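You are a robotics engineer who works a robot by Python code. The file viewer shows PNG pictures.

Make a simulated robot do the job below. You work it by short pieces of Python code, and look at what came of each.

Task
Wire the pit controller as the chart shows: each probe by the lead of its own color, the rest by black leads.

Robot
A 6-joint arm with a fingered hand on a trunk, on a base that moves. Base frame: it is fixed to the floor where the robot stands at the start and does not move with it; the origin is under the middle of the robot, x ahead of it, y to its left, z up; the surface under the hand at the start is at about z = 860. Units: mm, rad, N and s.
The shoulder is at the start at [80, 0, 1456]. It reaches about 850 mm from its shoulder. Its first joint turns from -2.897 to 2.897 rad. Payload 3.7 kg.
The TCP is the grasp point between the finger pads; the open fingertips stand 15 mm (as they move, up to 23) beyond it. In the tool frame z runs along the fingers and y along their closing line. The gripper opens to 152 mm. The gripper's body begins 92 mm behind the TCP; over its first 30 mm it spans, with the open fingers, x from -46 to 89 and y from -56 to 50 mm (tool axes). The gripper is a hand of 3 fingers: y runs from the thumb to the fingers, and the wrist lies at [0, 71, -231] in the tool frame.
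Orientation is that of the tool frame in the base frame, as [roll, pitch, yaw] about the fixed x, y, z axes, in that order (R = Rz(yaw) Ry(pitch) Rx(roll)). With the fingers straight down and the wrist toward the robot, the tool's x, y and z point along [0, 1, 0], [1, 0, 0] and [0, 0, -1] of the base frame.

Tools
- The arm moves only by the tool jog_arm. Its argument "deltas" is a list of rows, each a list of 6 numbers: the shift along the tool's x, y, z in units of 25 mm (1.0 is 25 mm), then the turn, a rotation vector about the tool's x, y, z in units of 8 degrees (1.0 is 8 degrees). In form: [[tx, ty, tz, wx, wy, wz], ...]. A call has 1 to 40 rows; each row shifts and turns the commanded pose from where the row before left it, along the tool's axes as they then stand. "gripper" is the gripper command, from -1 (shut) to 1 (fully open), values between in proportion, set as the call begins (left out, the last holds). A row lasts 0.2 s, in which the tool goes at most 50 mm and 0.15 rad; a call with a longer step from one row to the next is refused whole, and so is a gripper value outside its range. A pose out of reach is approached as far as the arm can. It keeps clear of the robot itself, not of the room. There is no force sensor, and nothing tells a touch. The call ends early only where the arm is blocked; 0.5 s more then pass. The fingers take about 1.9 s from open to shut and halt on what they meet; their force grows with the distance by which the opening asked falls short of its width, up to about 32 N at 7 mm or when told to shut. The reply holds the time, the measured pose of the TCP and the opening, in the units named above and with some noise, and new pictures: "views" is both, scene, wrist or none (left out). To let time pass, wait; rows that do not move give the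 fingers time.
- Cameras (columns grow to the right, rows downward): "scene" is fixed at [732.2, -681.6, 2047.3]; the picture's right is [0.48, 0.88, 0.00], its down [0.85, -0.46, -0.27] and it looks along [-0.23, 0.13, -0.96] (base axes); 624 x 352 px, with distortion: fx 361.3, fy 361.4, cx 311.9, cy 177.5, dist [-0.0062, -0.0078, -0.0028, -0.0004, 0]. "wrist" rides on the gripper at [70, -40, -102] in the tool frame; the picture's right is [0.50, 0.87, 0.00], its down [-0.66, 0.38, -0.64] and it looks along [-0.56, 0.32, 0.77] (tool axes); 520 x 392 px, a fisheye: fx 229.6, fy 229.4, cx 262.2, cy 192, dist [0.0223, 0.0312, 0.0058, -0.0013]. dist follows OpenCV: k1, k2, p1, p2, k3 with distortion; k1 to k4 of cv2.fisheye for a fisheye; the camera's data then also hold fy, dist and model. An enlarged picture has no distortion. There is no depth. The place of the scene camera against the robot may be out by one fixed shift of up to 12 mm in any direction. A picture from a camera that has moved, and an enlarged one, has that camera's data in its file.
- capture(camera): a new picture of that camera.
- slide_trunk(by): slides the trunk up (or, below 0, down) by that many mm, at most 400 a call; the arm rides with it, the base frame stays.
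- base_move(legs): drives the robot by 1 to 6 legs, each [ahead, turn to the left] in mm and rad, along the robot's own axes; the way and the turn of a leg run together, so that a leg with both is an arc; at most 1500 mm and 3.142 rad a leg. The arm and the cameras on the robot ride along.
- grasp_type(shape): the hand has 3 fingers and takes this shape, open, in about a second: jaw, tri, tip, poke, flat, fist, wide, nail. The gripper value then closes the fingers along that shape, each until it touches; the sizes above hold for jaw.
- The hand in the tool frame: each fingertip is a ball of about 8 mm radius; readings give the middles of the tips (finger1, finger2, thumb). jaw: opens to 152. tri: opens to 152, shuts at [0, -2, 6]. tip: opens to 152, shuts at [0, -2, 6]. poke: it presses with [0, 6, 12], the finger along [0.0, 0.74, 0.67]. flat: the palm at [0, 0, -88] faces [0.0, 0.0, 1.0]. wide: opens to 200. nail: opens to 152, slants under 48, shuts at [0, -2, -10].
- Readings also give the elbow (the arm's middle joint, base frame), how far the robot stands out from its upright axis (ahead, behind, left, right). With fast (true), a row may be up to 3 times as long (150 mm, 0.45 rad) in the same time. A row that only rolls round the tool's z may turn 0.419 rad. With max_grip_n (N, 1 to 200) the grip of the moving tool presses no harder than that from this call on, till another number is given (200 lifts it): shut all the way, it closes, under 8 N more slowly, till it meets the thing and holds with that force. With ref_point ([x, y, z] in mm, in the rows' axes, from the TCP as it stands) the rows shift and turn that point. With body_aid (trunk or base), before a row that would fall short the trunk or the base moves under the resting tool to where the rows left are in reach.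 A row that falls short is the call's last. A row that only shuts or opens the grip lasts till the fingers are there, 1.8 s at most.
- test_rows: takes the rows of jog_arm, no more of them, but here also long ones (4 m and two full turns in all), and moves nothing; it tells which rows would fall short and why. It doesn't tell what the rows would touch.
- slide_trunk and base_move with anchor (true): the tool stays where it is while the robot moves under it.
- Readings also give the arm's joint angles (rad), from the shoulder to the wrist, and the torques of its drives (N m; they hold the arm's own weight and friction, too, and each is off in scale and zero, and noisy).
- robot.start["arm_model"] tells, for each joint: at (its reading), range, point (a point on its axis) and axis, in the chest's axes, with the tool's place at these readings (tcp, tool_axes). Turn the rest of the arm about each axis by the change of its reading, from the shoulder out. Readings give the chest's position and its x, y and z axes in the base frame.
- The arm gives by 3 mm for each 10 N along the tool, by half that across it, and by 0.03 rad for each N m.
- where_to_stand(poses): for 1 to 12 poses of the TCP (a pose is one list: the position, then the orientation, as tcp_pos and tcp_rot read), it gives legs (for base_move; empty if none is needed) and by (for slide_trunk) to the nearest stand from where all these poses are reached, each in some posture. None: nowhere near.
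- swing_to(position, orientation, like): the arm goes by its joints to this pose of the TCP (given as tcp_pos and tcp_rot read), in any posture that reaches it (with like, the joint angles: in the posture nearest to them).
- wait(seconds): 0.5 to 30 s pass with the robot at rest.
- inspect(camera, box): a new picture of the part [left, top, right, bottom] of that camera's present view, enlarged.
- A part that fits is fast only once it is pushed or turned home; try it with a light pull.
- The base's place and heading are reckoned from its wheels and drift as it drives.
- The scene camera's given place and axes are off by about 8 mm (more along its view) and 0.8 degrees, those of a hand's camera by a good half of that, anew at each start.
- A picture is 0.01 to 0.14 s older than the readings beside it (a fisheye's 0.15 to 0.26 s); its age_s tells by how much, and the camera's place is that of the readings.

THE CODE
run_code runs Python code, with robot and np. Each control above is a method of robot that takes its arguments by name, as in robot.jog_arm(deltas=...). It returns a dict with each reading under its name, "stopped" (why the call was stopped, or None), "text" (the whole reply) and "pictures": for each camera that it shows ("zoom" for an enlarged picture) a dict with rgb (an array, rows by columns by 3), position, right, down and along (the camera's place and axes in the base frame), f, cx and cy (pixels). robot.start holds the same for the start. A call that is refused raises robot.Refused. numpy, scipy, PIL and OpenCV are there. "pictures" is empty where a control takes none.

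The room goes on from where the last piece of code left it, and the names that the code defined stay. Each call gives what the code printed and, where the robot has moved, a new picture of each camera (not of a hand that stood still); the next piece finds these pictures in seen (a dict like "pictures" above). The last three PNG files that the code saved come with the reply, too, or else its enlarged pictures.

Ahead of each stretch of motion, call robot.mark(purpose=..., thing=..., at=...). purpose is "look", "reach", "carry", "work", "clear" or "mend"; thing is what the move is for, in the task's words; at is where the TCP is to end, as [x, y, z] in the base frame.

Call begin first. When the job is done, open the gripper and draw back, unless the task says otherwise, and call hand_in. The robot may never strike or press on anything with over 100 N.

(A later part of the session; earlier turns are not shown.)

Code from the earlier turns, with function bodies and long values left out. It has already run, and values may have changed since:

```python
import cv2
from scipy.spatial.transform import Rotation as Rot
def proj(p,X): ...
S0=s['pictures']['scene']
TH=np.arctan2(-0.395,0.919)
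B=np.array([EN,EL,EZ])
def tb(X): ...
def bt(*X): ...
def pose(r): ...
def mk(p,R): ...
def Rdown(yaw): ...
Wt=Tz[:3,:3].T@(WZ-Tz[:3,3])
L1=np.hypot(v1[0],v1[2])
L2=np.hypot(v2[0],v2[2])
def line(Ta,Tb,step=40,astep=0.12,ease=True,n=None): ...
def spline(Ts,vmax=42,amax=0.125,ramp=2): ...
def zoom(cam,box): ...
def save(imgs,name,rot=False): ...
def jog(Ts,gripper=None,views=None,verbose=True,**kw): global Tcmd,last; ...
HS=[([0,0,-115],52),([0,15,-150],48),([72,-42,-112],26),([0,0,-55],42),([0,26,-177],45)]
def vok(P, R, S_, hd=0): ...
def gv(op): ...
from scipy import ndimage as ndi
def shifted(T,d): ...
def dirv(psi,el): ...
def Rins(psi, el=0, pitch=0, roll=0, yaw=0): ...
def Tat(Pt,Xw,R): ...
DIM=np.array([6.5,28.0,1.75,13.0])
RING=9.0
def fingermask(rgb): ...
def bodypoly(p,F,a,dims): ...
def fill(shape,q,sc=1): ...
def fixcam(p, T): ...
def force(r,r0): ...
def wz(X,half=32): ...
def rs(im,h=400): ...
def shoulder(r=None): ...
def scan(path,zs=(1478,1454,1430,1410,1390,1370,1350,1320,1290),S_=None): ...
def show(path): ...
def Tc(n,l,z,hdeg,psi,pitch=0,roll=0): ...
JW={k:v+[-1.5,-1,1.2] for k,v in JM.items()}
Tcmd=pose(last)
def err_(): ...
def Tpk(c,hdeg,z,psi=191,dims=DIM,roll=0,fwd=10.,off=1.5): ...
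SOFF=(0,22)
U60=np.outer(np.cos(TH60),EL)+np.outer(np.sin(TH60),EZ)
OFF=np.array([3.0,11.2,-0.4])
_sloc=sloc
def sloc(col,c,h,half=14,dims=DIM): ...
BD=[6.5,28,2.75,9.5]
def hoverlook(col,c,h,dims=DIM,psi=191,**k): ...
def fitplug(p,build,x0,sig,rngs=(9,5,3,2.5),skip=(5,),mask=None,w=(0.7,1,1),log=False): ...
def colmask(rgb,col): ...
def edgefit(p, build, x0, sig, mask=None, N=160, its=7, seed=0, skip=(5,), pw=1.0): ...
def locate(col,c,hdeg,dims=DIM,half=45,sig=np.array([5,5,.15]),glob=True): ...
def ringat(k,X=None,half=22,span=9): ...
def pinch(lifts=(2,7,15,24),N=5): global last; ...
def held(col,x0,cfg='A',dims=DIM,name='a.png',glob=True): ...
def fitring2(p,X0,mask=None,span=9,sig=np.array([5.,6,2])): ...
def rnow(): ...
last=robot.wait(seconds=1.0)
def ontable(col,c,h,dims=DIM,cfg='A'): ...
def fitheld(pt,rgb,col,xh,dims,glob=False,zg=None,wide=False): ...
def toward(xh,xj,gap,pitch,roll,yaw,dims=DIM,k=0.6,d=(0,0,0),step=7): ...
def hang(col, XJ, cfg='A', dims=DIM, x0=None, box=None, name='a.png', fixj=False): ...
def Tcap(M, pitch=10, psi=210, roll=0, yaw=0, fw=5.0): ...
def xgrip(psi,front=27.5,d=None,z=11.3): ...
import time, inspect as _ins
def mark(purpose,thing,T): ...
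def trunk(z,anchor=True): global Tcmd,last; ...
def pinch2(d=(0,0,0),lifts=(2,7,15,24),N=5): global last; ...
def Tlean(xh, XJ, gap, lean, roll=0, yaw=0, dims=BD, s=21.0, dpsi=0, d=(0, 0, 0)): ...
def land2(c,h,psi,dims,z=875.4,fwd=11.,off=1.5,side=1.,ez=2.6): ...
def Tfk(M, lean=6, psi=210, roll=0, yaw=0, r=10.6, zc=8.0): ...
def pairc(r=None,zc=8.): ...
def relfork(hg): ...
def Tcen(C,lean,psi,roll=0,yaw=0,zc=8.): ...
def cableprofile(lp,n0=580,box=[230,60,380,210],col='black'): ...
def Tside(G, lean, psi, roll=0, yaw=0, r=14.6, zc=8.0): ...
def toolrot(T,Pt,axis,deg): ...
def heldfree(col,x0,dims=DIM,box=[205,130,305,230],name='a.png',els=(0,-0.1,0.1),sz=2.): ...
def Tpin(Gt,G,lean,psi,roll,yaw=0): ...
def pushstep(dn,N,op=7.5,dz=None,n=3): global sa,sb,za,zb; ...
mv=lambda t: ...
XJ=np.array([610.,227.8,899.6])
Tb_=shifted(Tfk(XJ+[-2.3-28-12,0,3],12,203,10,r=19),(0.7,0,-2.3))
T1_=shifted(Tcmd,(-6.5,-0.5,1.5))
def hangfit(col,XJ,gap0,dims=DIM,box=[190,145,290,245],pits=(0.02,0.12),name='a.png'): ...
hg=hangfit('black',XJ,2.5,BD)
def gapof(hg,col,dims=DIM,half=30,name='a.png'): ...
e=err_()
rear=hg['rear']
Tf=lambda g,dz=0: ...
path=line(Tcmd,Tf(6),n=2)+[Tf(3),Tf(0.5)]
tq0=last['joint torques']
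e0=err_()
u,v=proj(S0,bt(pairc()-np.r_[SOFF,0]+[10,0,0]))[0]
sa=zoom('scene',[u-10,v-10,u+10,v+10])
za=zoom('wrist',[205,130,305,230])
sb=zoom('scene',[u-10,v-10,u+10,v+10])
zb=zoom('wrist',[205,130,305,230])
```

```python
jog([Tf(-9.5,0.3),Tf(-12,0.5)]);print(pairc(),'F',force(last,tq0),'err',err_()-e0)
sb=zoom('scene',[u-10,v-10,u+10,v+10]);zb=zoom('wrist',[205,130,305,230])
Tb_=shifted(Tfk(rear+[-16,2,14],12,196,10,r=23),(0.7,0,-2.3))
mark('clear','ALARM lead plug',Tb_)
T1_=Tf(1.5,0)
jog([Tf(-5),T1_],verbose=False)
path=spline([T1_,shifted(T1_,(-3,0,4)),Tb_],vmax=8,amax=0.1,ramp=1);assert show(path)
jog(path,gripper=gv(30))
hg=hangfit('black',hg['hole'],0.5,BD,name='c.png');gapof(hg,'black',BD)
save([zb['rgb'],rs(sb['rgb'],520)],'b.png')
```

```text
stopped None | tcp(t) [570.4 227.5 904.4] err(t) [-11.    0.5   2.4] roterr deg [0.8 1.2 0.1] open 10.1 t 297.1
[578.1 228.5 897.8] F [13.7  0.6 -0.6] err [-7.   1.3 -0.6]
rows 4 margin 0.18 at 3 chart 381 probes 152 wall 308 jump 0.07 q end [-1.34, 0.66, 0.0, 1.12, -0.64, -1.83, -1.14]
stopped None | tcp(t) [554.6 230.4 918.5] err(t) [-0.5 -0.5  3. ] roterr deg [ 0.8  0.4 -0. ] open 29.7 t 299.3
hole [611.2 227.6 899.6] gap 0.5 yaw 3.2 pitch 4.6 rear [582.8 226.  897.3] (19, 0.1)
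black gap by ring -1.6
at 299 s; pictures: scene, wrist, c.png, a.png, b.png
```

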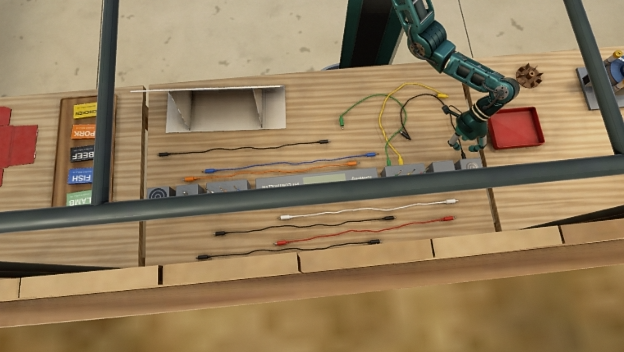

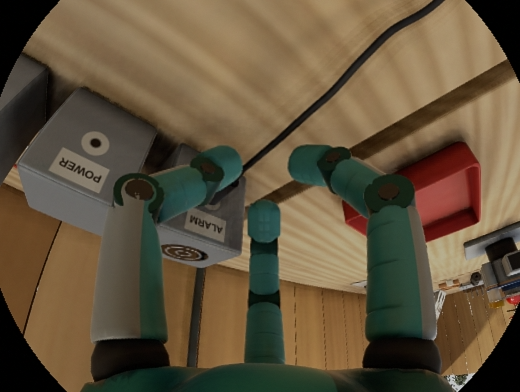

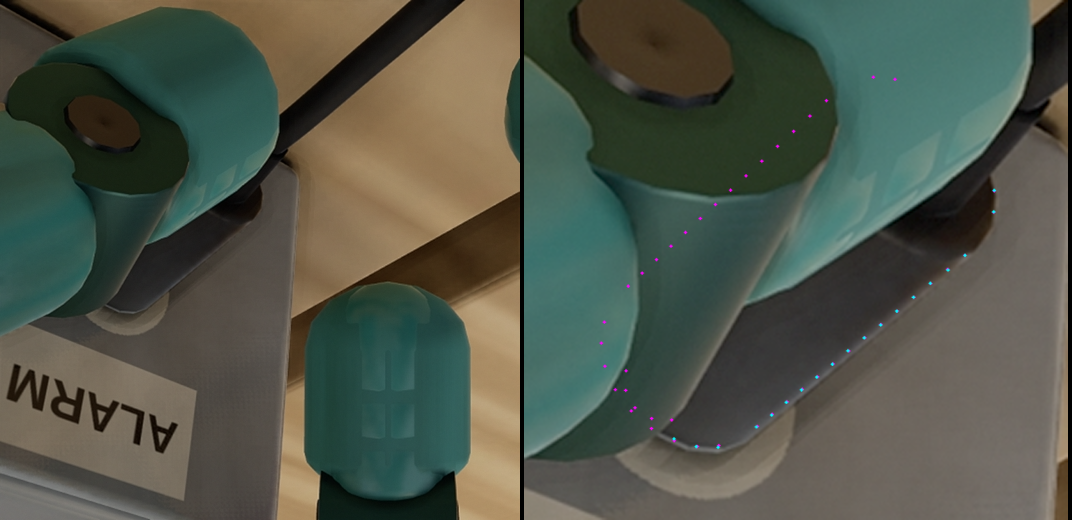

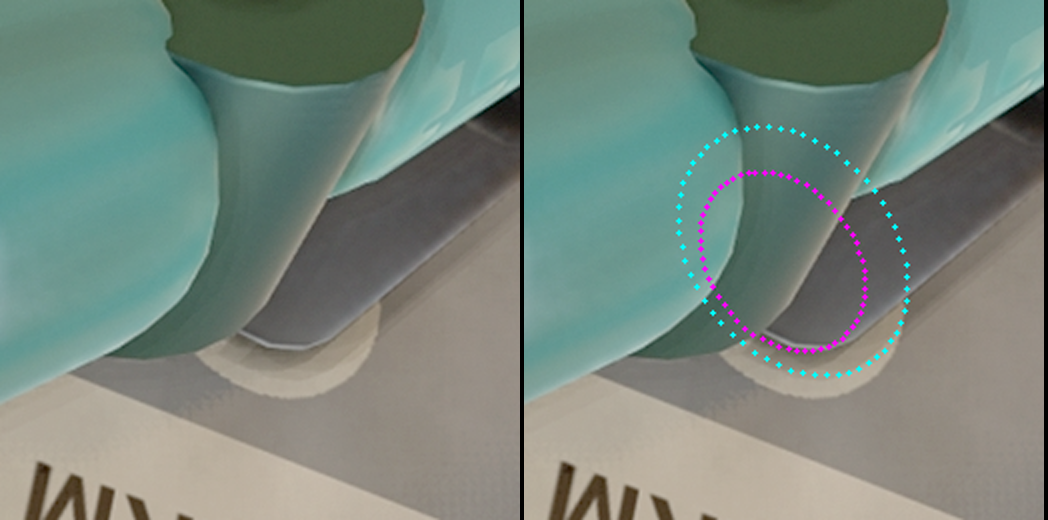

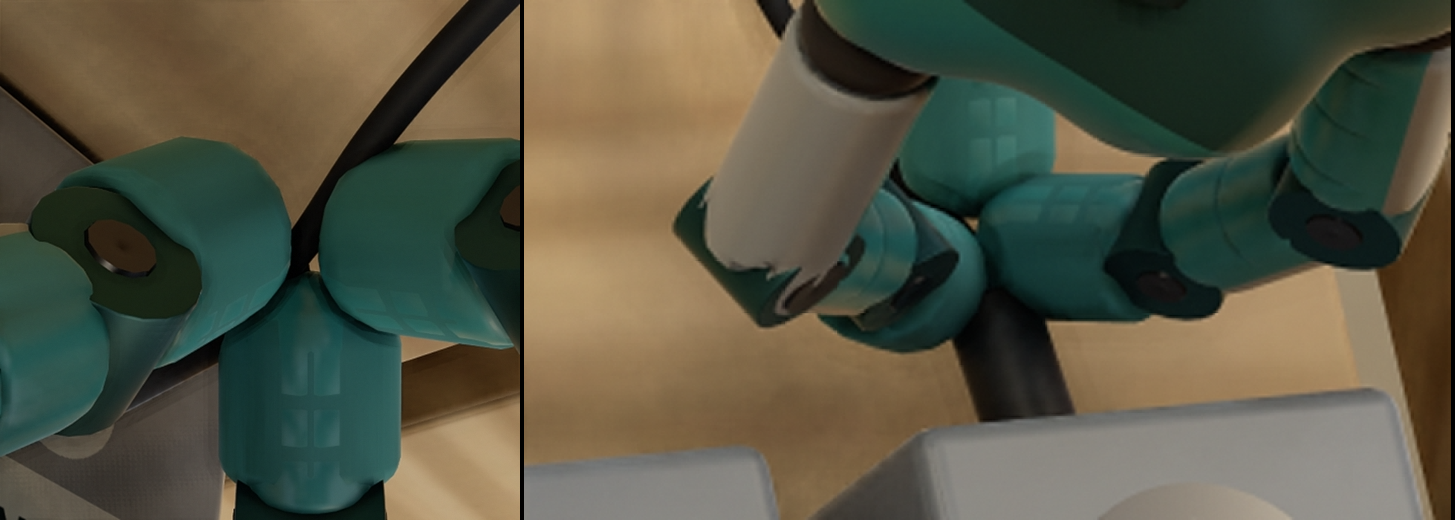

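```python
def sz(X,half=10,h=450):
    u,v=proj(S0,bt(np.array(X,float)-np.r_[SOFF,0]))[0];return rs(zoom('scene',[u-half,v-half,u+half,v+half])['rgb'],h)
save([sz([600,228,900],12),sz([600,-7,900],18)],'a.png')
z=wz(hg['hole']+[-8,0,0],25);im=np.clip((z['rgb']/255.)**0.6*290,0,255).astype(np.uint8);save([im],'b.png')
```

```text
at 299 s; pictures: a.png, b.png
```

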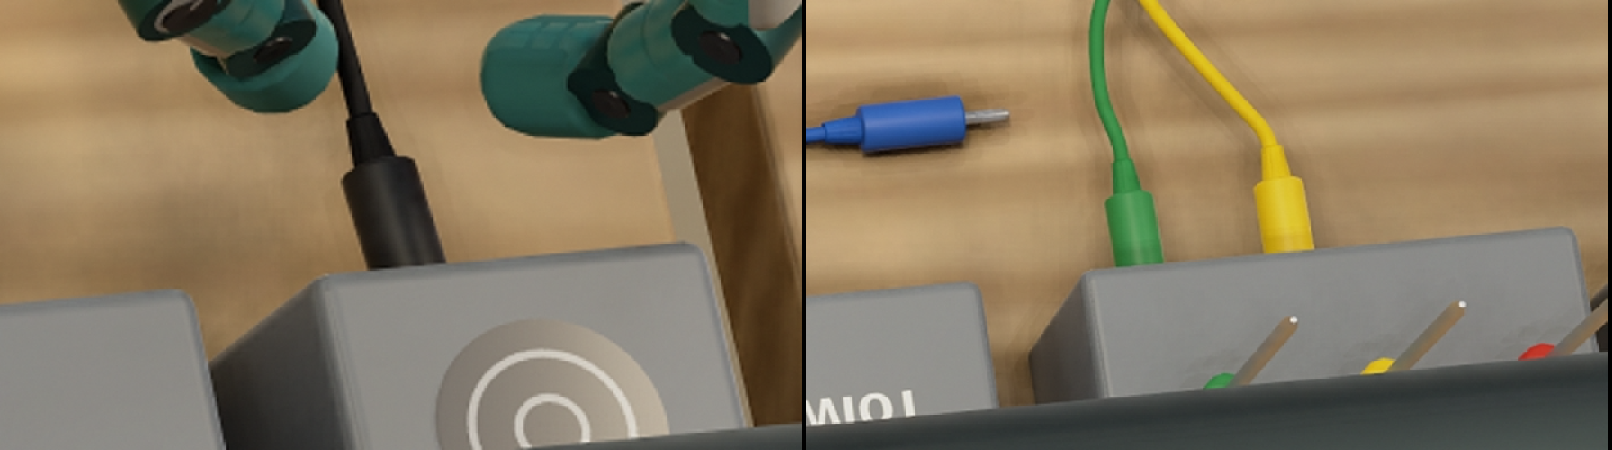

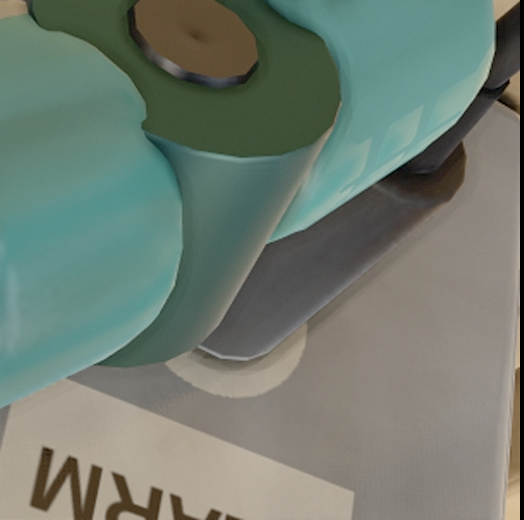

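```python
NS=np.array([125,180,230,280,330,350.]);LS=np.arange(100,-651,-50.);ZS=np.arange(1478,1250,-10.)
GN,GL,GZ=np.meshgrid(NS,LS,ZS,indexing='ij');SS=np.c_[GN.ravel(),GL.ravel(),GZ.ravel()]
def mgrid(Ts):
    mm=np.full(len(SS),9.)
    for T in Ts:
        m_,cc,cp,cw,q=vok(tb(T[:3,3]),B@T[:3,:3],SS,0);mm=np.minimum(mm,np.where((cc>12)&(cp>0)&(cw>5),m_,-1))
    return mm.reshape(GN.shape)
def insT(k,roll,psi=196,lean=8):
    X=JW[k]+OFF
    return [Tside(X+[-45,0,3],lean,psi,roll),Tside(X+[-12,0,0],lean,psi,roll),Tfk(X+[-45,0,0],12,207,min(roll,10),r=12),Tfk(X+[-22,0,0],12,207,min(roll,10),r=12)]
INS={k:np.max([mgrid(insT(k,r_)) for r_ in(0,10,20,30)],0) for k in('Pbox','red','A','P','j1','j2','j3','j4','j5','j6','D','F','blue','orange','white','Dbox','Fbox')}
def pmap(name,M):
    M=M.max(2);print('%-14s'%name,' | '.join(''.join('.' if v<0.08 else str(min(9,int(v*10))) for v in row) for row in M))
print(' '*14,' | '.join(('n=%d'%n_).ljust(len(LS)) for n_ in NS),' l from 100 to -650 by 50')
for k,M in INS.items(): pmap(k,M)
PKM={}
for name,c_,hs in(('b1L',(492,-232),(90,60,45,20)),('b1R',(494,-785),(-90,-45,-20,0)),('blueL',(555,-75),(90,60,45)),('orangeL',(552,-140),(90,60,45)),('blueR',(560,-632),(-90,-45,-20)),('orangeR',(555,-690),(-45,-20)),
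    ('greenR',(421,-162),(-2,)),('b2R',(485,55),(-45,0,45)),('yellowL',(350,195),(-45,0,45)),('whiteL',(750,165),(90,45)),('whiteR',(750,-385),(-90,-45,-20)),('b3L',(781,-48),(90,45)),('b3R',(780,-603),(-90,-45,-20)),('redL',(799,146),(90,45)),('redR',(827,-407),(-90,-45,-20)),('b4L',(854,-107),(90,45)),('b4R',(852,-659),(-90,-45,-20))):
    for h_ in hs:
        ps=191 if abs(h_)==90 else 203
        PKM[name,h_]=mgrid([Tpk(c_,h_,z_,ps) for z_ in(893,873)]);pmap('%s %d'%(name,h_),PKM[name,h_])
```

```text
box           66665432........ | 655444431....... | 554433332....... | 5543222321...... | 5432111221...... | 4421111121......
red            7666665431...... | 66555444321..... | 66554333431..... | 66543322232..... | 555422111221.... | 544321111221....
A              7777666665432... | 7776665544432... | 6766655443332... | 5666655332212... | 355555432....... | 255545421....1..
P              6777766666543... | 67766655544430.. | 5676655543333... | 3566665433111... | 145555542....... | 135554432.......
j1             57777766665432.. | 56776665554443.. | 35776655543322.. | 2466665543...... | 1245555532....1. | 013554443.......
j2             56777766666541.. | 45687666554432.. | 34577665543222.. | 1246666554...... | 0125555543...... | .12455444.....1.
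j3             45677776655531.. | 34577766653321.. | 23467666543112.. | 1135666654...... | .113555552...... | .01255545.......
j4             3456777666543... | 234677665443.... | 12356766542..... | 0123566653...... | ..12455552...... | ..0135554.......
j5             234577776544.... | 13456876543..... | 1124577654...... | .112466653...... | ..0124555....... | ...014554.......
j6             1235677766...... | 123456876....... | .11346776....... | ..1134666....... | ...113555....... | ....12455.......
D              .234567......... | .1234573........ | ..123467........ | ...11356........ | ....1135........ | ....0125........
F              ................ | .01223.......... | ...1222......... | ...01221........ | ....0111........ | .....011........
blue           ................ | ................ | ................ | ................ | ......11........ | .......0........
orange         ................ | ................ | ................ | ................ | ................ | ................
white          ................ | ................ | ................ | ................ | ................ | ................
Dbox           ................ | ................ | ................ | ................ | ................ | ................
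Fbox           ................ | ................ | ................ | ................ | ................ | ................
b1L 90         67876431..134664 | 67777531..245673 | 66677641.1356... | 55566551.35..... | 4445554225...... | 4344554234......
b1L 60         66532...24678765 | 876431.035687765 | 887642.146776664 | 777763.15566.... | 6666542345...... | 5566543345......
b1L 45         431...2467776654 | 5421..2467666654 | 6542..2567655554 | 76542.2556544..3 | 7776511445...... | 7765531444......
b1L 20         .023567765544432 | ..02467654433332 | ...1366654322232 | 1...255543211122 | 321..444321....1 | 4321.44421......
b1R -90        ................ | ............1... | ................ | ................ | .........2...... | ........02......
b1R -45        ................ | ................ | ................ | ........1....... | ................ | .......1........
b1R -20        ................ | ................ | ................ | ................ | ................ | ................
b1R 0          ................ | ................ | ................ | ................ | ................ | ................
blueL 90       65421..1244552.. | 76420..1345664.. | 86530.02456762.. | 77631.13567741.. | 66541.3567...2.. | 66551.467....1..
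blueL 60       21..024567765... | 32..1246787654.. | 42..1356877654.. | 531.1467776652.. | 753.256766..41.. | 653.25566....1..
blueL 45       ..13467876553... | ..124677766542.. | ...25677666543.. | 1..25676555543.. | 31.25565444441.. | 42.2556443.441..
orangeL 90     776431...234553. | 876531..1345663. | 777531..2356752. | 677641.13567..1. | 566652.246...... | 556552.356......
orangeL 60     431...235677652. | 542...245787652. | 6431..246777751. | 7642..357776.3.. | 7763.04566....0. | 776411556.......
orangeL 45     1..02457876654.. | 1...24577776540. | 21..2467766653.. | 42..24676555.2.. | 542.15565....... | 653.15555.......
blueR -90      ................ | ................ | .........1...... | .......01....... | .....122........ | ....1122........
blueR -45      ................ | ................ | .......2........ | ......2......... | ...454.......... | ...4653.........
blueR -20      ................ | ................ | ................ | ................ | ....23.......... | ...223..........
orangeR -45    ................ | ................ | ........2....... | .......1........ | ......0......... | ......2.........
orangeR -20    ................ | ................ | ................ | ......0......... | ................ | ................
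greenR -2      56765432111110.. | 356654210...11.. | 23555421........ | .144431......... | ...442.......... | 1..231..........
b2R -45        1............... | ................ | ................ | ................ | ................ | ................
b2R 0          544332321....... | 543221121....... | 542110.110...... | 5321....00...... | 431............. | 420.............
b2R 45         24577776543..... | 146766655432.... | 146665545433.... | 155554434432.... | .445433233321... | .444322223321...
yellowL -45    ................ | ................ | ................ | ................ | ................ | ................
yellowL 0      1....10......... | ......0......... | ................ | ................ | ................ | ................
yellowL 45     655444433....... | 5433333322...... | 4322223321...... | 1111112321...... | ......1210...... | ......121.......
whiteL 90      ................ | ...112.......... | ...1233......... | ...23444........ | ..1245554....... | ..1245555.......
whiteL 45      431............. | 55653........... | 566654.......... | 5777654......... | 57876654........ | 578766540.......
whiteR -90     ................ | ................ | ................ | ................ | ................ | ................
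whiteR -45     ................ | ................ | ....1222110..... | ..1333332211.... | .344444322111... | .444544321111...
whiteR -20     ................ | .....2333....... | ...3455443222... | .15556555443211. | 2666666554333211 | 466777654..22210
b3L 90         ...0............ | 3321....1....... | 4432...0121..... | 5432...12332.... | 6431...134441... | 6531...234553...
b3L 45         ..11............ | .1234453........ | .134556652...... | .1245667653..... | .02456776653.... | ..2356877654....
b3R -90        ................ | ................ | ................ | ................ | ................ | ................
b3R -45        ................ | ................ | ............11.. | ........23322210 | ......2344333221 | ......4444433222
b3R -20        ................ | ................ | .........0222322 | .......245554433 | .....25666655543 | .....46666665443
redL 90        ................ | ................ | 0...12.......... | ...12331........ | ...133442....... | ...134444.......
redL 45        ................ | 443............. | 45564........... | 5666652......... | 56776653........ | 56776654........
redR -90       ................ | ................ | ................ | ................ | ................ | ................
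redR -45       ................ | ................ | ................ | ......1111...... | ....33322211.... | ...3333322210...
redR -20       ................ | ................ | ........0....... | ....1444433211.. | ...455554433221. | ..3555555443321.
b4L 90         ................ | ................ | ................ | ................ | ................ | ................
b4L 45         ................ | ................ | ..123443........ | ..12345564...... | ..1245666652.... | ..1245667654....
b4R -90        ................ | ................ | ................ | ................ | ................ | ................
b4R -45        ................ | ................ | ................ | ................ | ................ | ................
b4R -20        ................ | ................ | ................ | ...........12332 | ........14444443 | ........45555443
at 299 s; pictures: none, as the robot has not moved
```

```python
NS=np.array([200,250,300,330,355.]);LS=np.arange(-100,-801,-25.);ZS=np.arange(1478,1250,-10.)
GN,GL,GZ=np.meshgrid(NS,LS,ZS,indexing='ij');SS=np.c_[GN.ravel(),GL.ravel(),GZ.ravel()]
print(HS,Wt,L1,L2)
def TsideB(G,lean,psi,roll=0,yaw=0,r=14.6,zc=8.): return Tat([0,r/2,zc],G,Rins(psi,0,lean,roll,yaw))
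t0=time.time()
for k in('F','blue','orange','white','Dbox','Fbox'):
    X=JW[k]+OFF
    for cfg,fn,ps in(('A',Tside,196),('B',TsideB,104)):
        out=[]
        for lean in(4,10):
            for roll in(-20,-10,0,10,20):
                M=mgrid([fn(X+[-45,0,3],lean,ps,roll),fn(X+[-14,0,0],lean,ps,roll)]);i=np.unravel_index(M.argmax(),M.shape)
                if M.max()>0.03: out.append('%d/%d:%.2f@(%d,%d,%d)n%d'%(lean,roll,M.max(),NS[i[0]],LS[i[1]],ZS[i[2]],(M.max(2)>0.08).sum()))
        print(k,cfg,' '.join(out))
print(time.time()-t0)
```

```text
[([0, 0, -115], 52), ([0, 15, -150], 48), ([72, -42, -112], 26), ([0, 0, -55], 42), ([0, 26, -177], 45)] [   0.1   70.7 -230.6] 343.157348227357 264.0428984678563
F A 4/-20:0.99@(250,-175,1478)n48 4/-10:0.91@(200,-200,1478)n43 4/0:0.80@(200,-200,1478)n38 4/10:0.49@(200,-100,1468)n31 4/20:0.33@(250,-100,1478)n23 10/-20:1.01@(250,-150,1478)n49 10/-10:0.99@(200,-200,1478)n43 10/0:0.66@(200,-125,1478)n37 10/10:0.37@(250,-125,1318)n27 10/20:0.28@(355,-200,1358)n18
F B 4/-20:0.27@(250,-100,1478)n21 4/-10:0.22@(250,-100,1478)n17 4/0:0.19@(300,-100,1478)n9 4/10:0.18@(330,-100,1478)n9 4/20:0.12@(355,-100,1458)n3 10/-20:0.34@(355,-100,1478)n27 10/-10:0.29@(250,-100,1478)n26 10/0:0.24@(250,-100,1468)n19 10/10:0.22@(300,-100,1478)n15 10/20:0.20@(355,-100,1478)n8
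blue A 4/-20:0.98@(250,-225,1478)n37 4/-10:0.59@(250,-125,1478)n33 4/0:0.30@(250,-175,1298)n25 4/10:0.25@(250,-100,1468)n17 4/20:0.25@(250,-150,1478)n13 10/-20:0.90@(250,-175,1478)n37 10/-10:0.38@(200,-175,1258)n32 10/0:0.29@(300,-225,1278)n23 10/10:0.23@(330,-200,1298)n16 10/20:0.18@(355,-175,1308)n10
blue B 4/-20:0.43@(355,-100,1478)n32 4/-10:0.38@(355,-100,1478)n21 4/0:0.30@(355,-100,1458)n14 4/10:0.23@(355,-150,1478)n11 4/20:0.13@(355,-175,1458)n3 10/-20:0.50@(355,-100,1478)n30 10/-10:0.43@(330,-100,1478)n22 10/0:0.37@(355,-100,1478)n19 10/10:0.26@(355,-125,1468)n14 10/20:0.17@(355,-175,1478)n7
orange A 4/-20:0.69@(300,-175,1478)n34 4/-10:0.35@(300,-100,1478)n27 4/0:0.19@(250,-100,1258)n18 4/10:0.27@(250,-150,1478)n9 4/20:0.30@(250,-200,1478)n6 10/-20:0.53@(300,-125,1478)n33 10/-10:0.27@(300,-225,1298)n23 10/0:0.19@(330,-225,1278)n15 10/10:0.15@(355,-200,1268)n8 10/20:0.08@(300,-125,1458)n1
orange B 4/-20:0.46@(355,-100,1458)n22 4/-10:0.39@(355,-125,1468)n15 4/0:0.31@(355,-150,1468)n12 4/10:0.21@(355,-175,1458)n11 4/20:0.14@(355,-225,1468)n5 10/-20:0.55@(355,-100,1468)n22 10/-10:0.47@(355,-125,1478)n19 10/0:0.37@(355,-125,1458)n14 10/10:0.28@(355,-175,1478)n9 10/20:0.18@(355,-200,1458)n6
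white A 4/-20:0.52@(300,-100,1468)n27 4/-10:0.20@(330,-100,1478)n19 4/0:0.21@(300,-125,1478)n7 4/10:0.19@(250,-175,1468)n4 4/20:0.28@(250,-225,1468)n3 10/-20:0.26@(250,-175,1268)n24 10/-10:0.16@(330,-225,1308)n11 10/0:0.11@(330,-175,1268)n4 10/10:0.06@(300,-125,1468)n0 10/20:0.09@(300,-175,1468)n1
white B 4/-20:0.47@(355,-125,1448)n16 4/-10:0.40@(355,-175,1478)n12 4/0:0.31@(355,-200,1478)n11 4/10:0.22@(355,-225,1468)n10 4/20:0.15@(355,-275,1478)n5 10/-20:0.56@(355,-150,1478)n18 10/-10:0.47@(355,-150,1468)n12 10/0:0.37@(355,-175,1468)n11 10/10:0.27@(355,-200,1458)n10 10/20:0.19@(355,-250,1468)n8
Dbox A 4/-20:0.20@(355,-125,1478)n2 4/-10:0.13@(330,-150,1478)n1 4/0:0.20@(300,-200,1478)n3 4/10:0.25@(250,-275,1478)n4 4/20:0.30@(250,-325,1478)n4 10/0:0.08@(300,-175,1468)n0 10/10:0.11@(250,-250,1478)n2 10/20:0.11@(300,-275,1478)n2
Dbox B 4/-20:0.39@(355,-125,1328)n12 4/-10:0.39@(355,-250,1468)n11 4/0:0.31@(355,-275,1468)n12 4/10:0.22@(355,-300,1458)n13 4/20:0.13@(355,-350,1468)n4 10/-20:0.42@(355,-100,1298)n10 10/-10:0.40@(355,-225,1468)n8 10/0:0.37@(355,-275,1478)n10 10/10:0.26@(355,-300,1478)n10 10/20:0.18@(355,-350,1478)n7
Fbox A 4/-10:0.07@(355,-225,1478)n0 4/0:0.17@(250,-325,1478)n2 4/10:0.33@(250,-375,1478)n4 4/20:0.25@(250,-400,1468)n5 10/0:0.09@(300,-275,1478)n1 10/10:0.10@(300,-325,1478)n1 10/20:0.14@(250,-375,1468)n2
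Fbox B 4/-20:0.44@(355,-325,1478)n9 4/-10:0.40@(355,-350,1478)n12 4/0:0.32@(355,-375,1478)n16 4/10:0.22@(355,-400,1468)n13 4/20:0.14@(355,-450,1478)n4 10/-20:0.29@(355,-275,1468)n5 10/-10:0.41@(355,-325,1478)n9 10/0:0.37@(355,-350,1468)n12 10/10:0.27@(355,-400,1478)n14 10/20:0.18@(355,-425,1468)n8
18.462733030319214
at 299 s; pictures: none, as the robot has not moved
```

```python
def overview(name='o.png',box=[290,70,480,177],s=2.):
    z=zoom('scene',box);im=cv2.resize(z['rgb'],None,fx=s,fy=s,interpolation=cv2.INTER_CUBIC)
    for n_ in range(250,901,50):
        for l_ in range(-850,301,50):
            u,v=proj(z,bt(n_-SOFF[0],l_-SOFF[1],862))[0]*s
            if 0<u<im.shape[1] and 0<v<im.shape[0]:
                cv2.circle(im,(int(u),int(v)),2,(255,0,255),-1)
                if n_%100==0 and l_%100==0: cv2.putText(im,'%d,%d'%(n_,l_),(int(u)+3,int(v)-3),0,0.42,(120,0,160),1,cv2.LINE_AA)
    save([im],name)
def support(yaw,d,r=8.):
    return 8+max(r*np.cos(np.radians(yaw-a_-d)) for a_ in(30,150,270))
def nudgepath(c,h,h1,yaw,s=19.,z=875.5,clear0=7.,step=14,piv=0.):
    # shut tips push the plug's front part round its rear, from heading h to h1
    sg=np.sign(h1-h);rear=np.array(c[:2])-(14-piv)*dirv(np.radians(h),0)[:2];R=Rdown(TH+np.radians(yaw))
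    def P(th,extra=0,zz=z):
        a=dirv(np.radians(th),0)[:2];d=sg*np.array([-a[1],a[0]]);D=6.5+support(yaw,th+sg*90)+extra-0.8
        return mk(bt(*(rear+(s-piv)*a-d*D),zz),R)
    n=int(np.ceil(abs(h1-h)/step))
    return P(h,clear0,z+16),[P(h,clear0,z+5),P(h,clear0-2)]+[P(h+(h1-h)*t) for t in np.arange(0,n+1)/n]+[P(h1,2,z+5),P(h1,3,z+16)],rear+(14-piv)*dirv(np.radians(h1),0)[:2]
c,h,im=sloc('black',(492,-232),90,dims=BD);overview()
Tn0,pn,c1=nudgepath(c,h,20,222);Th=Tpk(c1,20,890,204,dims=BD,fwd=9,off=0)
scan([Tn0]+pn+[Th,shifted(Th,(0,0,-17))],zs=(1478,1460,1440,1420))
X=JW['Pbox']+OFF;xh=xgrip(202,27)
scan([Tside(X+[g,0,0],6,202,20) for g in(-45,-12)]+[Tc(430,255,905,30,202),Tc(440,0,905,20,202)],zs=(1478,1460,1440,1420))
```

```text
black scene centre [ 491.8 -232.4] heading 89.7 (40, 0.24) (region [ 491.1 -233.2] 91.2 )
1478 margin 0.42 at 11 chart 77 probes 193 wall 351 jump 0.14
1460 margin 0.39 at 11 chart 77 probes 193 wall 351 jump 0.13
1440 margin 0.37 at 11 chart 77 probes 193 wall 351 jump 0.13
1420 margin 0.34 at 11 chart 77 probes 193 wall 351 jump 0.12
1478 margin 0.47 at 2 chart 266 probes 43 wall 269 jump 0.75
1460 margin 0.40 at 2 chart 266 probes 43 wall 269 jump 0.72
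1440 margin 0.34 at 2 chart 266 probes 43 wall 269 jump 0.70
1420 margin 0.28 at 2 chart 266 probes 43 wall 269 jump 0.68
at 299 s; pictures: o.png
```

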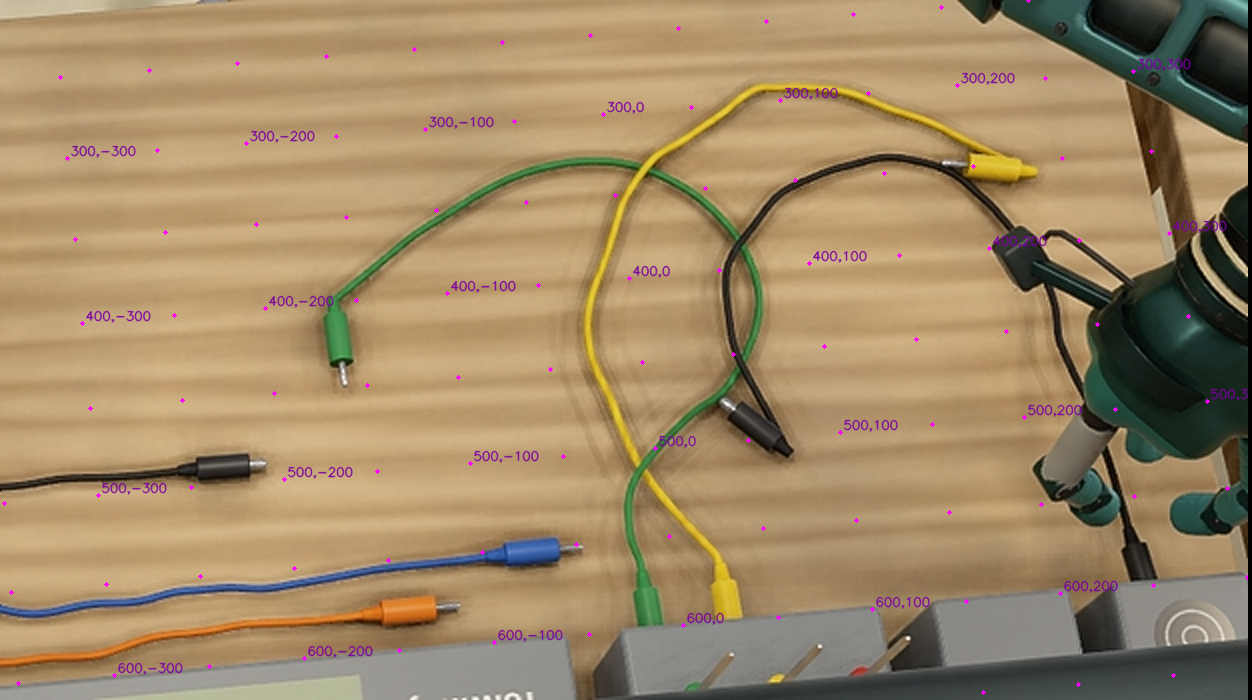

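```python
def go(path,**k):
    # long paths in pieces of at most 40 rows
    for i in range(0,len(path),40): r=jog(path[i:i+40],**(k if i==0 else {'verbose':k.get('verbose',True)}))
    return r
mark('reach','POWER lead plug',Tn0)
trunk(1462,anchor=False)
Tm=Tc(490,0,965,15,200)
path=spline([Tcmd,Tm,shifted(Tn0,(0,6,14)),Tn0],vmax=45,amax=0.12,ramp=2);assert show(path+pn)
jog(path,gripper=-1,max_grip_n=10)
e=err_();print(e)
mark('work','POWER lead plug (turn it on the table)',pn[-3])
jog([shifted(T_,(0.7,0,0)) for T_ in pn])
c,h,im=sloc('black',c1,25,dims=BD);save([im,sz(np.r_[c1,867],16)],'b.png')
```

```text
trunk [ 124.8  -82.3 1459.4] stopped None tool moved [-0.5 -0.3 85.9]
rows 23 margin 0.13 at 2 chart 76 probes 120 wall 324 jump 0.16 q end [-0.34, 0.12, 0.0, 1.58, -0.41, -1.12, -2.48]
stopped None | tcp(t) [ 465.6 -224.4  886.6] err(t) [-0.1  2.9 -4.9] roterr deg [ 1.3  0.5 -0.1] open 0.0 t 304.0
[-0.1  2.9 -4.9]
stopped None | tcp(t) [ 502.5 -216.6  887.5] err(t) [ 0.4  0.6 -4. ] roterr deg [ 1.2  0.4 -0.2] open 0.0 t 307.0
black scene centre [ 505.4 -226.5] heading -20.3 (13, 0.46) (region [ 504.4 -224.9] -21.8 )
at 307 s; pictures: scene, wrist, b.png
```

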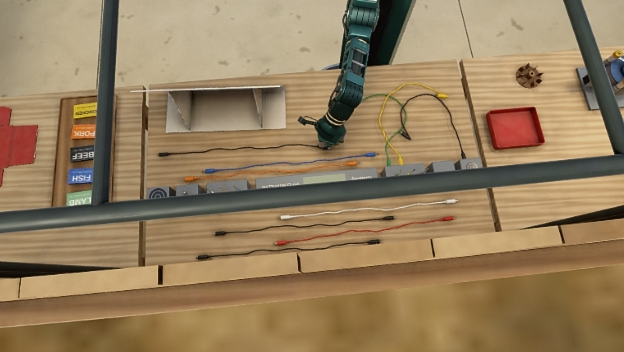

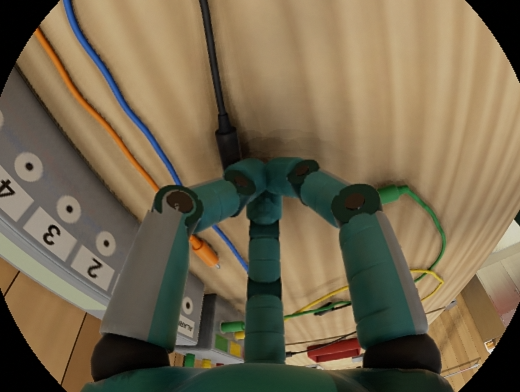

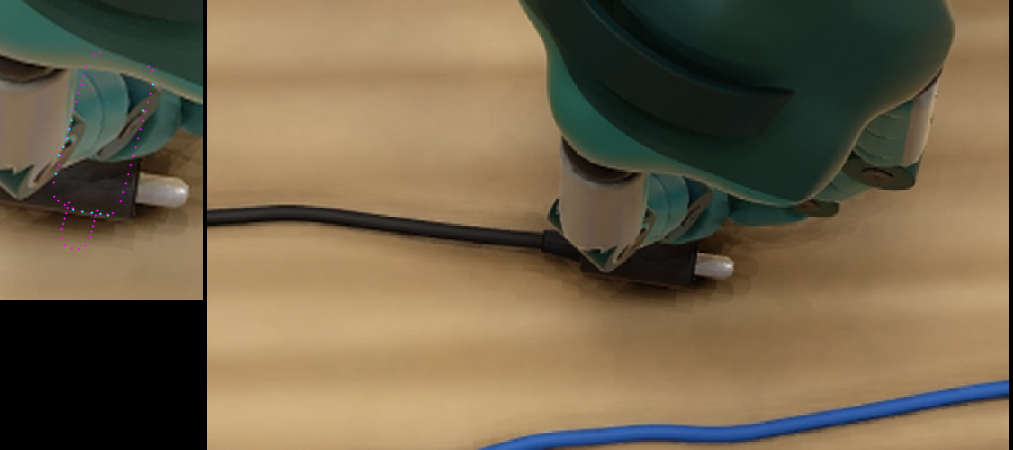

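```python
def nudgepath(c,h,h1,yaw,s=25.,z=878.,clear0=6.,step=14,piv=2.,e=None):
    # one of the shut tips pushes the plug's nose round its rear, from heading h to h1
    e=np.zeros(3) if e is None else np.array(e)
    sg=np.sign(h1-h);rear=np.array(c[:2])-(14-piv)*dirv(np.radians(h),0)[:2];R=Rdown(TH+np.radians(yaw))
    dirs=[yaw-a_ for a_ in(30,150,270)]
    def P(th,extra=0,zz=z):
        a=dirv(np.radians(th),0)[:2];d=sg*np.array([-a[1],a[0]])
        lead=min(dirs,key=lambda d_:abs((d_-((h+h1)/2+sg*90)+180)%360-180));tip=8*dirv(np.radians(lead),0)[:2]
        return mk(bt(np.r_[rear+(s-piv)*a-d*(14+extra)-tip,zz]-e),R)
    n=int(np.ceil(abs(h1-h)/step))
    return P(h,clear0,z+15),[P(h,clear0,z+5),P(h,clear0-2)]+[P(h+(h1-h)*t) for t in np.arange(0,n+1)/n]+[P(h1,2,z+5),P(h1,3,z+15)],rear+(14-piv)*dirv(np.radians(h1),0)[:2]
c,h,im=sloc('black',(516,-228),80,dims=BD)
c_,h_,im2=locate('black',c,h,dims=BD,half=50,glob=False);save([rs(im,400),im2],'a.png')
```

```text
black scene centre [ 512.7 -234.5] heading 75.8 (24, 0.27) (region [ 511.8 -234. ] 78.7 )
black centre [ 517.5 -236. ] heading 77.5 (14, 0.16) (region [ 512.7 -234.5] 75.8 )
at 307 s; pictures: a.png
```

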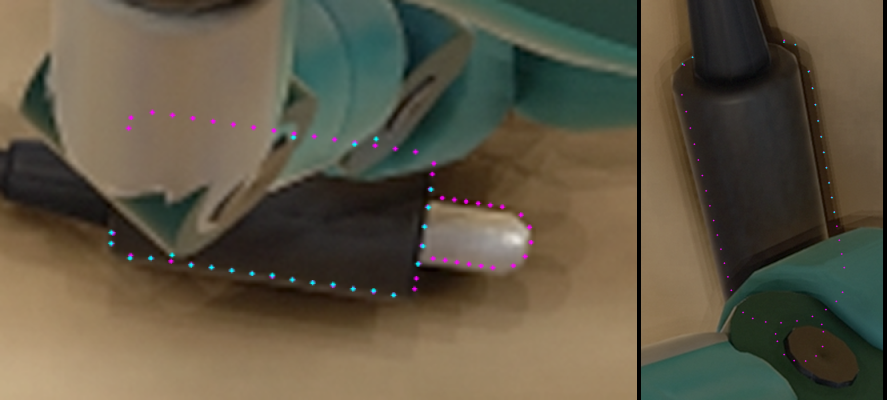

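```python
SROT=0.028
def soff(c): return np.array([SOFF[0]-SROT*c[1],SOFF[1]+SROT*(c[0]-500)])
def sloc(col,c,h,half=14,dims=DIM):
    c_,h_,im=_sloc(col,c,h-np.degrees(SROT),half,dims,off=soff(c));return c_,h_+np.degrees(SROT),im
def sz(X,half=10,h=450):
    X=np.array(X,float);u,v=proj(S0,bt(X-np.r_[soff(X),0]))[0];return rs(zoom('scene',[u-half,v-half,u+half,v+half])['rgb'],h)
c=np.array([519,-235.5]);h=77
e=np.array([0,1.,-4.2])
Tn0,pn,c1=nudgepath(c,h,18,222,s=26,e=e)
mark('mend','POWER lead plug (turn it on the table)',pn[-3])
path=line(Tcmd,Tn0,step=14)+pn;assert show(path)
jog(path)
Th=shifted(Tpk(c1,20,891,204,dims=BD,fwd=9,off=0),-err_())
save([sz(np.r_[c1,867],16)],'b.png');print(c1)
```

```text
rows 11 margin 0.52 at 0 chart 105 probes 177 wall 324 jump 0.04 q end [-0.36, 0.2, 0.0, 1.49, -0.42, -1.12, -2.46]
stopped None | tcp(t) [ 528.2 -218.5  893.8] err(t) [-0.3  0.2 -3.4] roterr deg [ 1.2  0.4 -0.2] open 0.0 t 309.6
[ 527.7 -243.5]
at 310 s; pictures: scene, wrist, b.png
```

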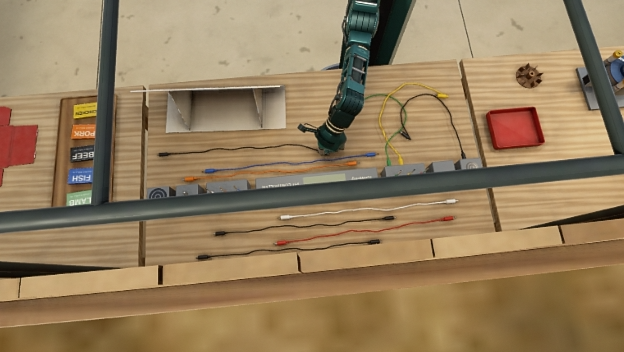

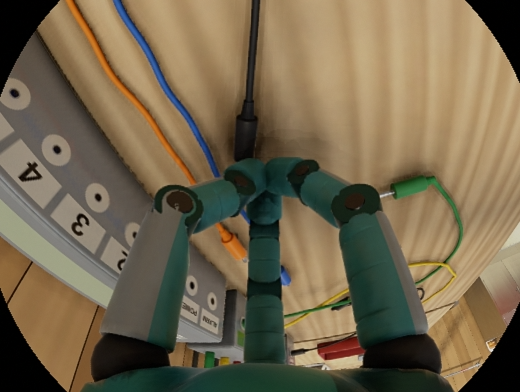

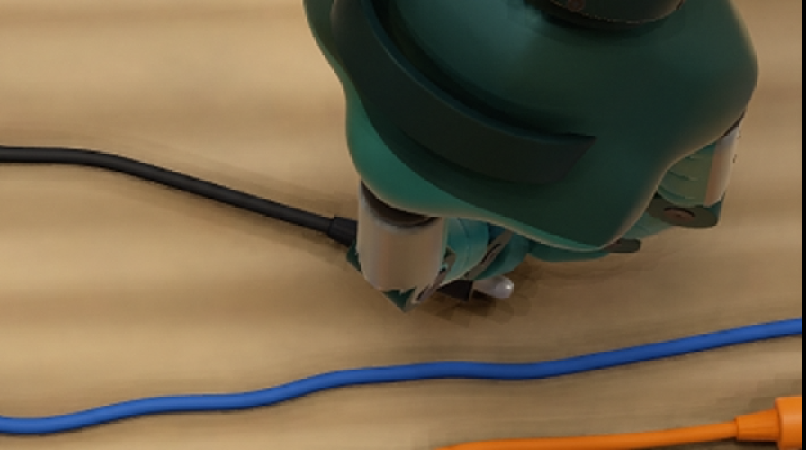

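```python
def soffv(c): return soff(c)
c,h,im=sloc('black',(540,-236),65,dims=BD);c_,h_,im2=locate('black',(541,-237),65,dims=BD,half=50,glob=False);save([rs(im,400),im2],'a.png')
NS=np.array([150,190,230,270.]);LS=np.arange(-150,-401,-25.);ZS=np.arange(1478,1300,-10.)
GN,GL,GZ=np.meshgrid(NS,LS,ZS,indexing='ij');SS=np.c_[GN.ravel(),GL.ravel(),GZ.ravel()]
def mgrid(Ts,branch=True):
    mm=np.full(len(SS),9.)
    for T in Ts:
        m_,cc,cp,cw,q=vok(tb(T[:3,3]),B@T[:3,:3],SS,0);ok_=(cc>12)&(cp>0)&(cw>5)
        if branch: ok_&=q[:,6]<1.5
        mm=np.minimum(mm,np.where(ok_,m_,-1))
    return mm.reshape(GN.shape)
print(' '*14,' | '.join(('n=%d'%n_).ljust(len(LS)) for n_ in NS),' l from -150 to -400 by 25')
for name,c1,h1 in(('b1L',(541,-237),65),('blueL',(548,-75),90),('blueL',(540,-77),102),('orangeL',(540,-150),90),('orangeL',(540,-150),70),('greenR',(425,-162),0),('greenR',(425,-162),25),('b2R',(480,40),30)):
    pmap('%s %d'%(name,h1),mgrid([Tpk(c1,h1,z_,191) for z_ in(893,873)]))
for k in('Pbox','red','A','P','j1','j2','j5','j6'): pmap(k,np.max([mgrid(insT(k,r_)) for r_ in(10,20,30)],0))
```

```text
black scene centre [ 532.5 -229.3] heading 22.3 (16, 0.28) (region [ 532.  -229.6] 17.2 )
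black centre [ 537.1 -236.4] heading 64.7 (14, 0.24) (region [ 541 -237] 65.0 )
               n=150       | n=190       | n=230       | n=270        l from -150 to -400 by 25
b1L 65         ...12344567 | ...12345667 | ...12345677 | ...12456777
blueL 90       ....1233455 | ...12234556 | ..012345566 | ..123455677
blueL 102      ........122 | .......1223 | ......12234 | .....123345
orangeL 90     ......01233 | ......12334 | .....123345 | .....133456
orangeL 70     .1234456777 | .1234566788 | .1345667777 | .2345677776
greenR 0       322110..... | 3211....... | 221........ | 21.........
greenR 25      65543332222 | 65443222111 | 5543221110. | 4432110....
b2R 30         43333332221 | 33323332221 | 22222223221 | 11111112211
Pbox           443322..... | 4443321.... | 33333321... | 222333211..
red            5555443321. | 44444443221 | 33333343321 | 33222233322
A              66655555554 | 55555544444 | 55554443333 | 55544333222
P              66666555555 | 66555554444 | 55555444333 | 65554433332
j1             66666655555 | 66655555544 | 66555554443 | 66555544332
j2             66666666555 | 66666555554 | 66655555433 | 66655554432
j5             77776665... | 67766655... | 56766655... | 45666655...
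j6             6672....... | 56661...... | 45662...... | 34566......
at 310 s; pictures: a.png
```

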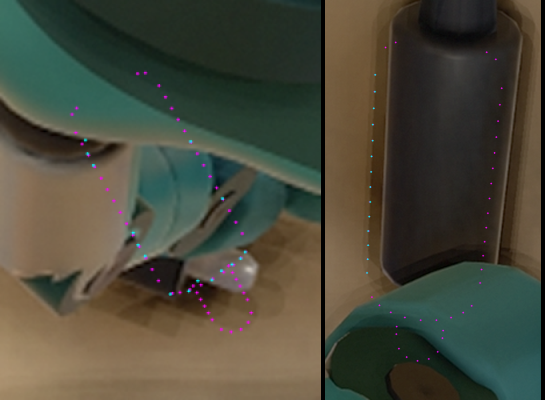

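```python
Tq=shifted(Tcmd,(-2,-14,22))
mark('reach','POWER lead plug',Tpk((535.5,-236),65,875,191))
jog([shifted(Tcmd,(0,0,6))]+line(shifted(Tcmd,(0,0,6)),Tq,n=2),gripper=gv(38),max_grip_n=20)
def basemove(legs,anchor=True):
    global last,Tcmd
    T0=pose(last);e=err_();last=robot.base_move(legs=[[float(a),float(np.radians(b))] for a,b in legs],anchor=anchor)
    T1=pose(last);print('stopped',last['stopped'],'shoulder',shoulder(),'tool moved',tb(T1[:3,3]-T0[:3,3]),'rot',np.degrees(tb(Rot.from_matrix(T1[:3,:3]@T0[:3,:3].T).as_rotvec())),last['clock'])
    if last['stopped']: print(last['text'])
basemove([(0,-46),(115,0),(104,55)])
print(err_(),last['joint angles'])
```

```text
stopped None | tcp(t) [ 526.1 -233.3  914.2] err(t) [-0.4 -0.7 -5. ] roterr deg [ 1.2  0.4 -0.2] open 37.7 t 311.0
stopped None shoulder (array([ 215.6, -263.5, 1459.2]), np.float64(-24.497228006689152)) tool moved [ 0.7 -1.1 -0.4] rot [-0.2  0.1  0.2] 328.5
[ 0.3 -1.8 -5.4] [-0.714, -0.059, 0.0, 1.878, -0.604, -1.496, -2.07]
at 329 s; pictures: scene, wrist
```

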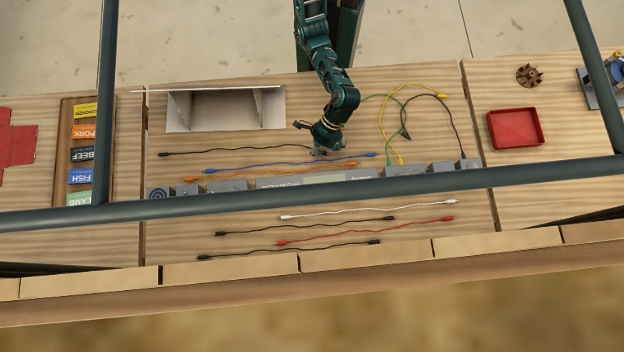

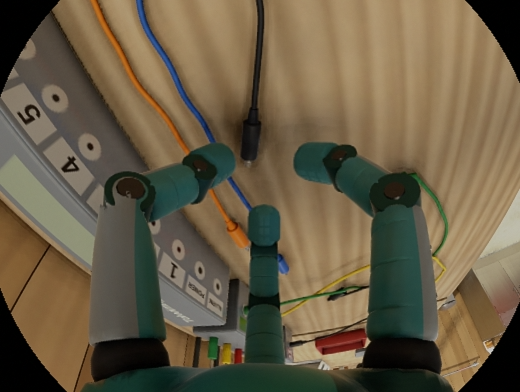

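```python
c,h,im=locate('black',(536,-238),65,dims=BD,half=42);ims=[im]
for k in('j4','j5','A','P'):
    try:
        xj,imj=ringat(k,half=20,span=12);ims.append(rs(imj,400))
    except Exception as ex: print(k,ex)
save(ims,'a.png')
c2,h2,im=sloc('blue',(557,-75),90);c3,h3,im3=sloc('green',(425,-162),0)
c_,h_,im4=locate('green',c3,h3,half=30)
save([im,im3,rs(im4,300)],'b.png')
```

```text
black centre [ 534.  -244.1] heading 64.9 (48, 0.02) (region [ 534.  -244.1] 65.1 )
j4 [ 622.1 -294.2  902.4] (52, 27, 0.49) vs [ 3.  -3.3  1.6]
j5 [ 623.9 -330.5  901.6] (54, 29, 0.58) vs [ 4.6 -2.6  0.8]
A [ 618.2 -113.2  902.3] (60, 30, 0.51) vs [ 0.3 -7.7  1.5]
P [ 618.5 -150.2  902.8] (60, 30, 0.63) vs [ 0.4 -7.6  2. ]
blue scene centre [555.9 -74. ] heading 91.2 (41, 0.24) (region [555.5 -74.7] 91.7 )
green scene centre [ 415.3 -161.1] heading -1.4 (0, 0) (region [ 415.3 -161.1] -1.4 )
green centre [ 415.5 -168.7] heading -19.6 (14, 0.85) (region [ 416.6 -167.3] -16.4 )
at 329 s; pictures: a.png, b.png
```

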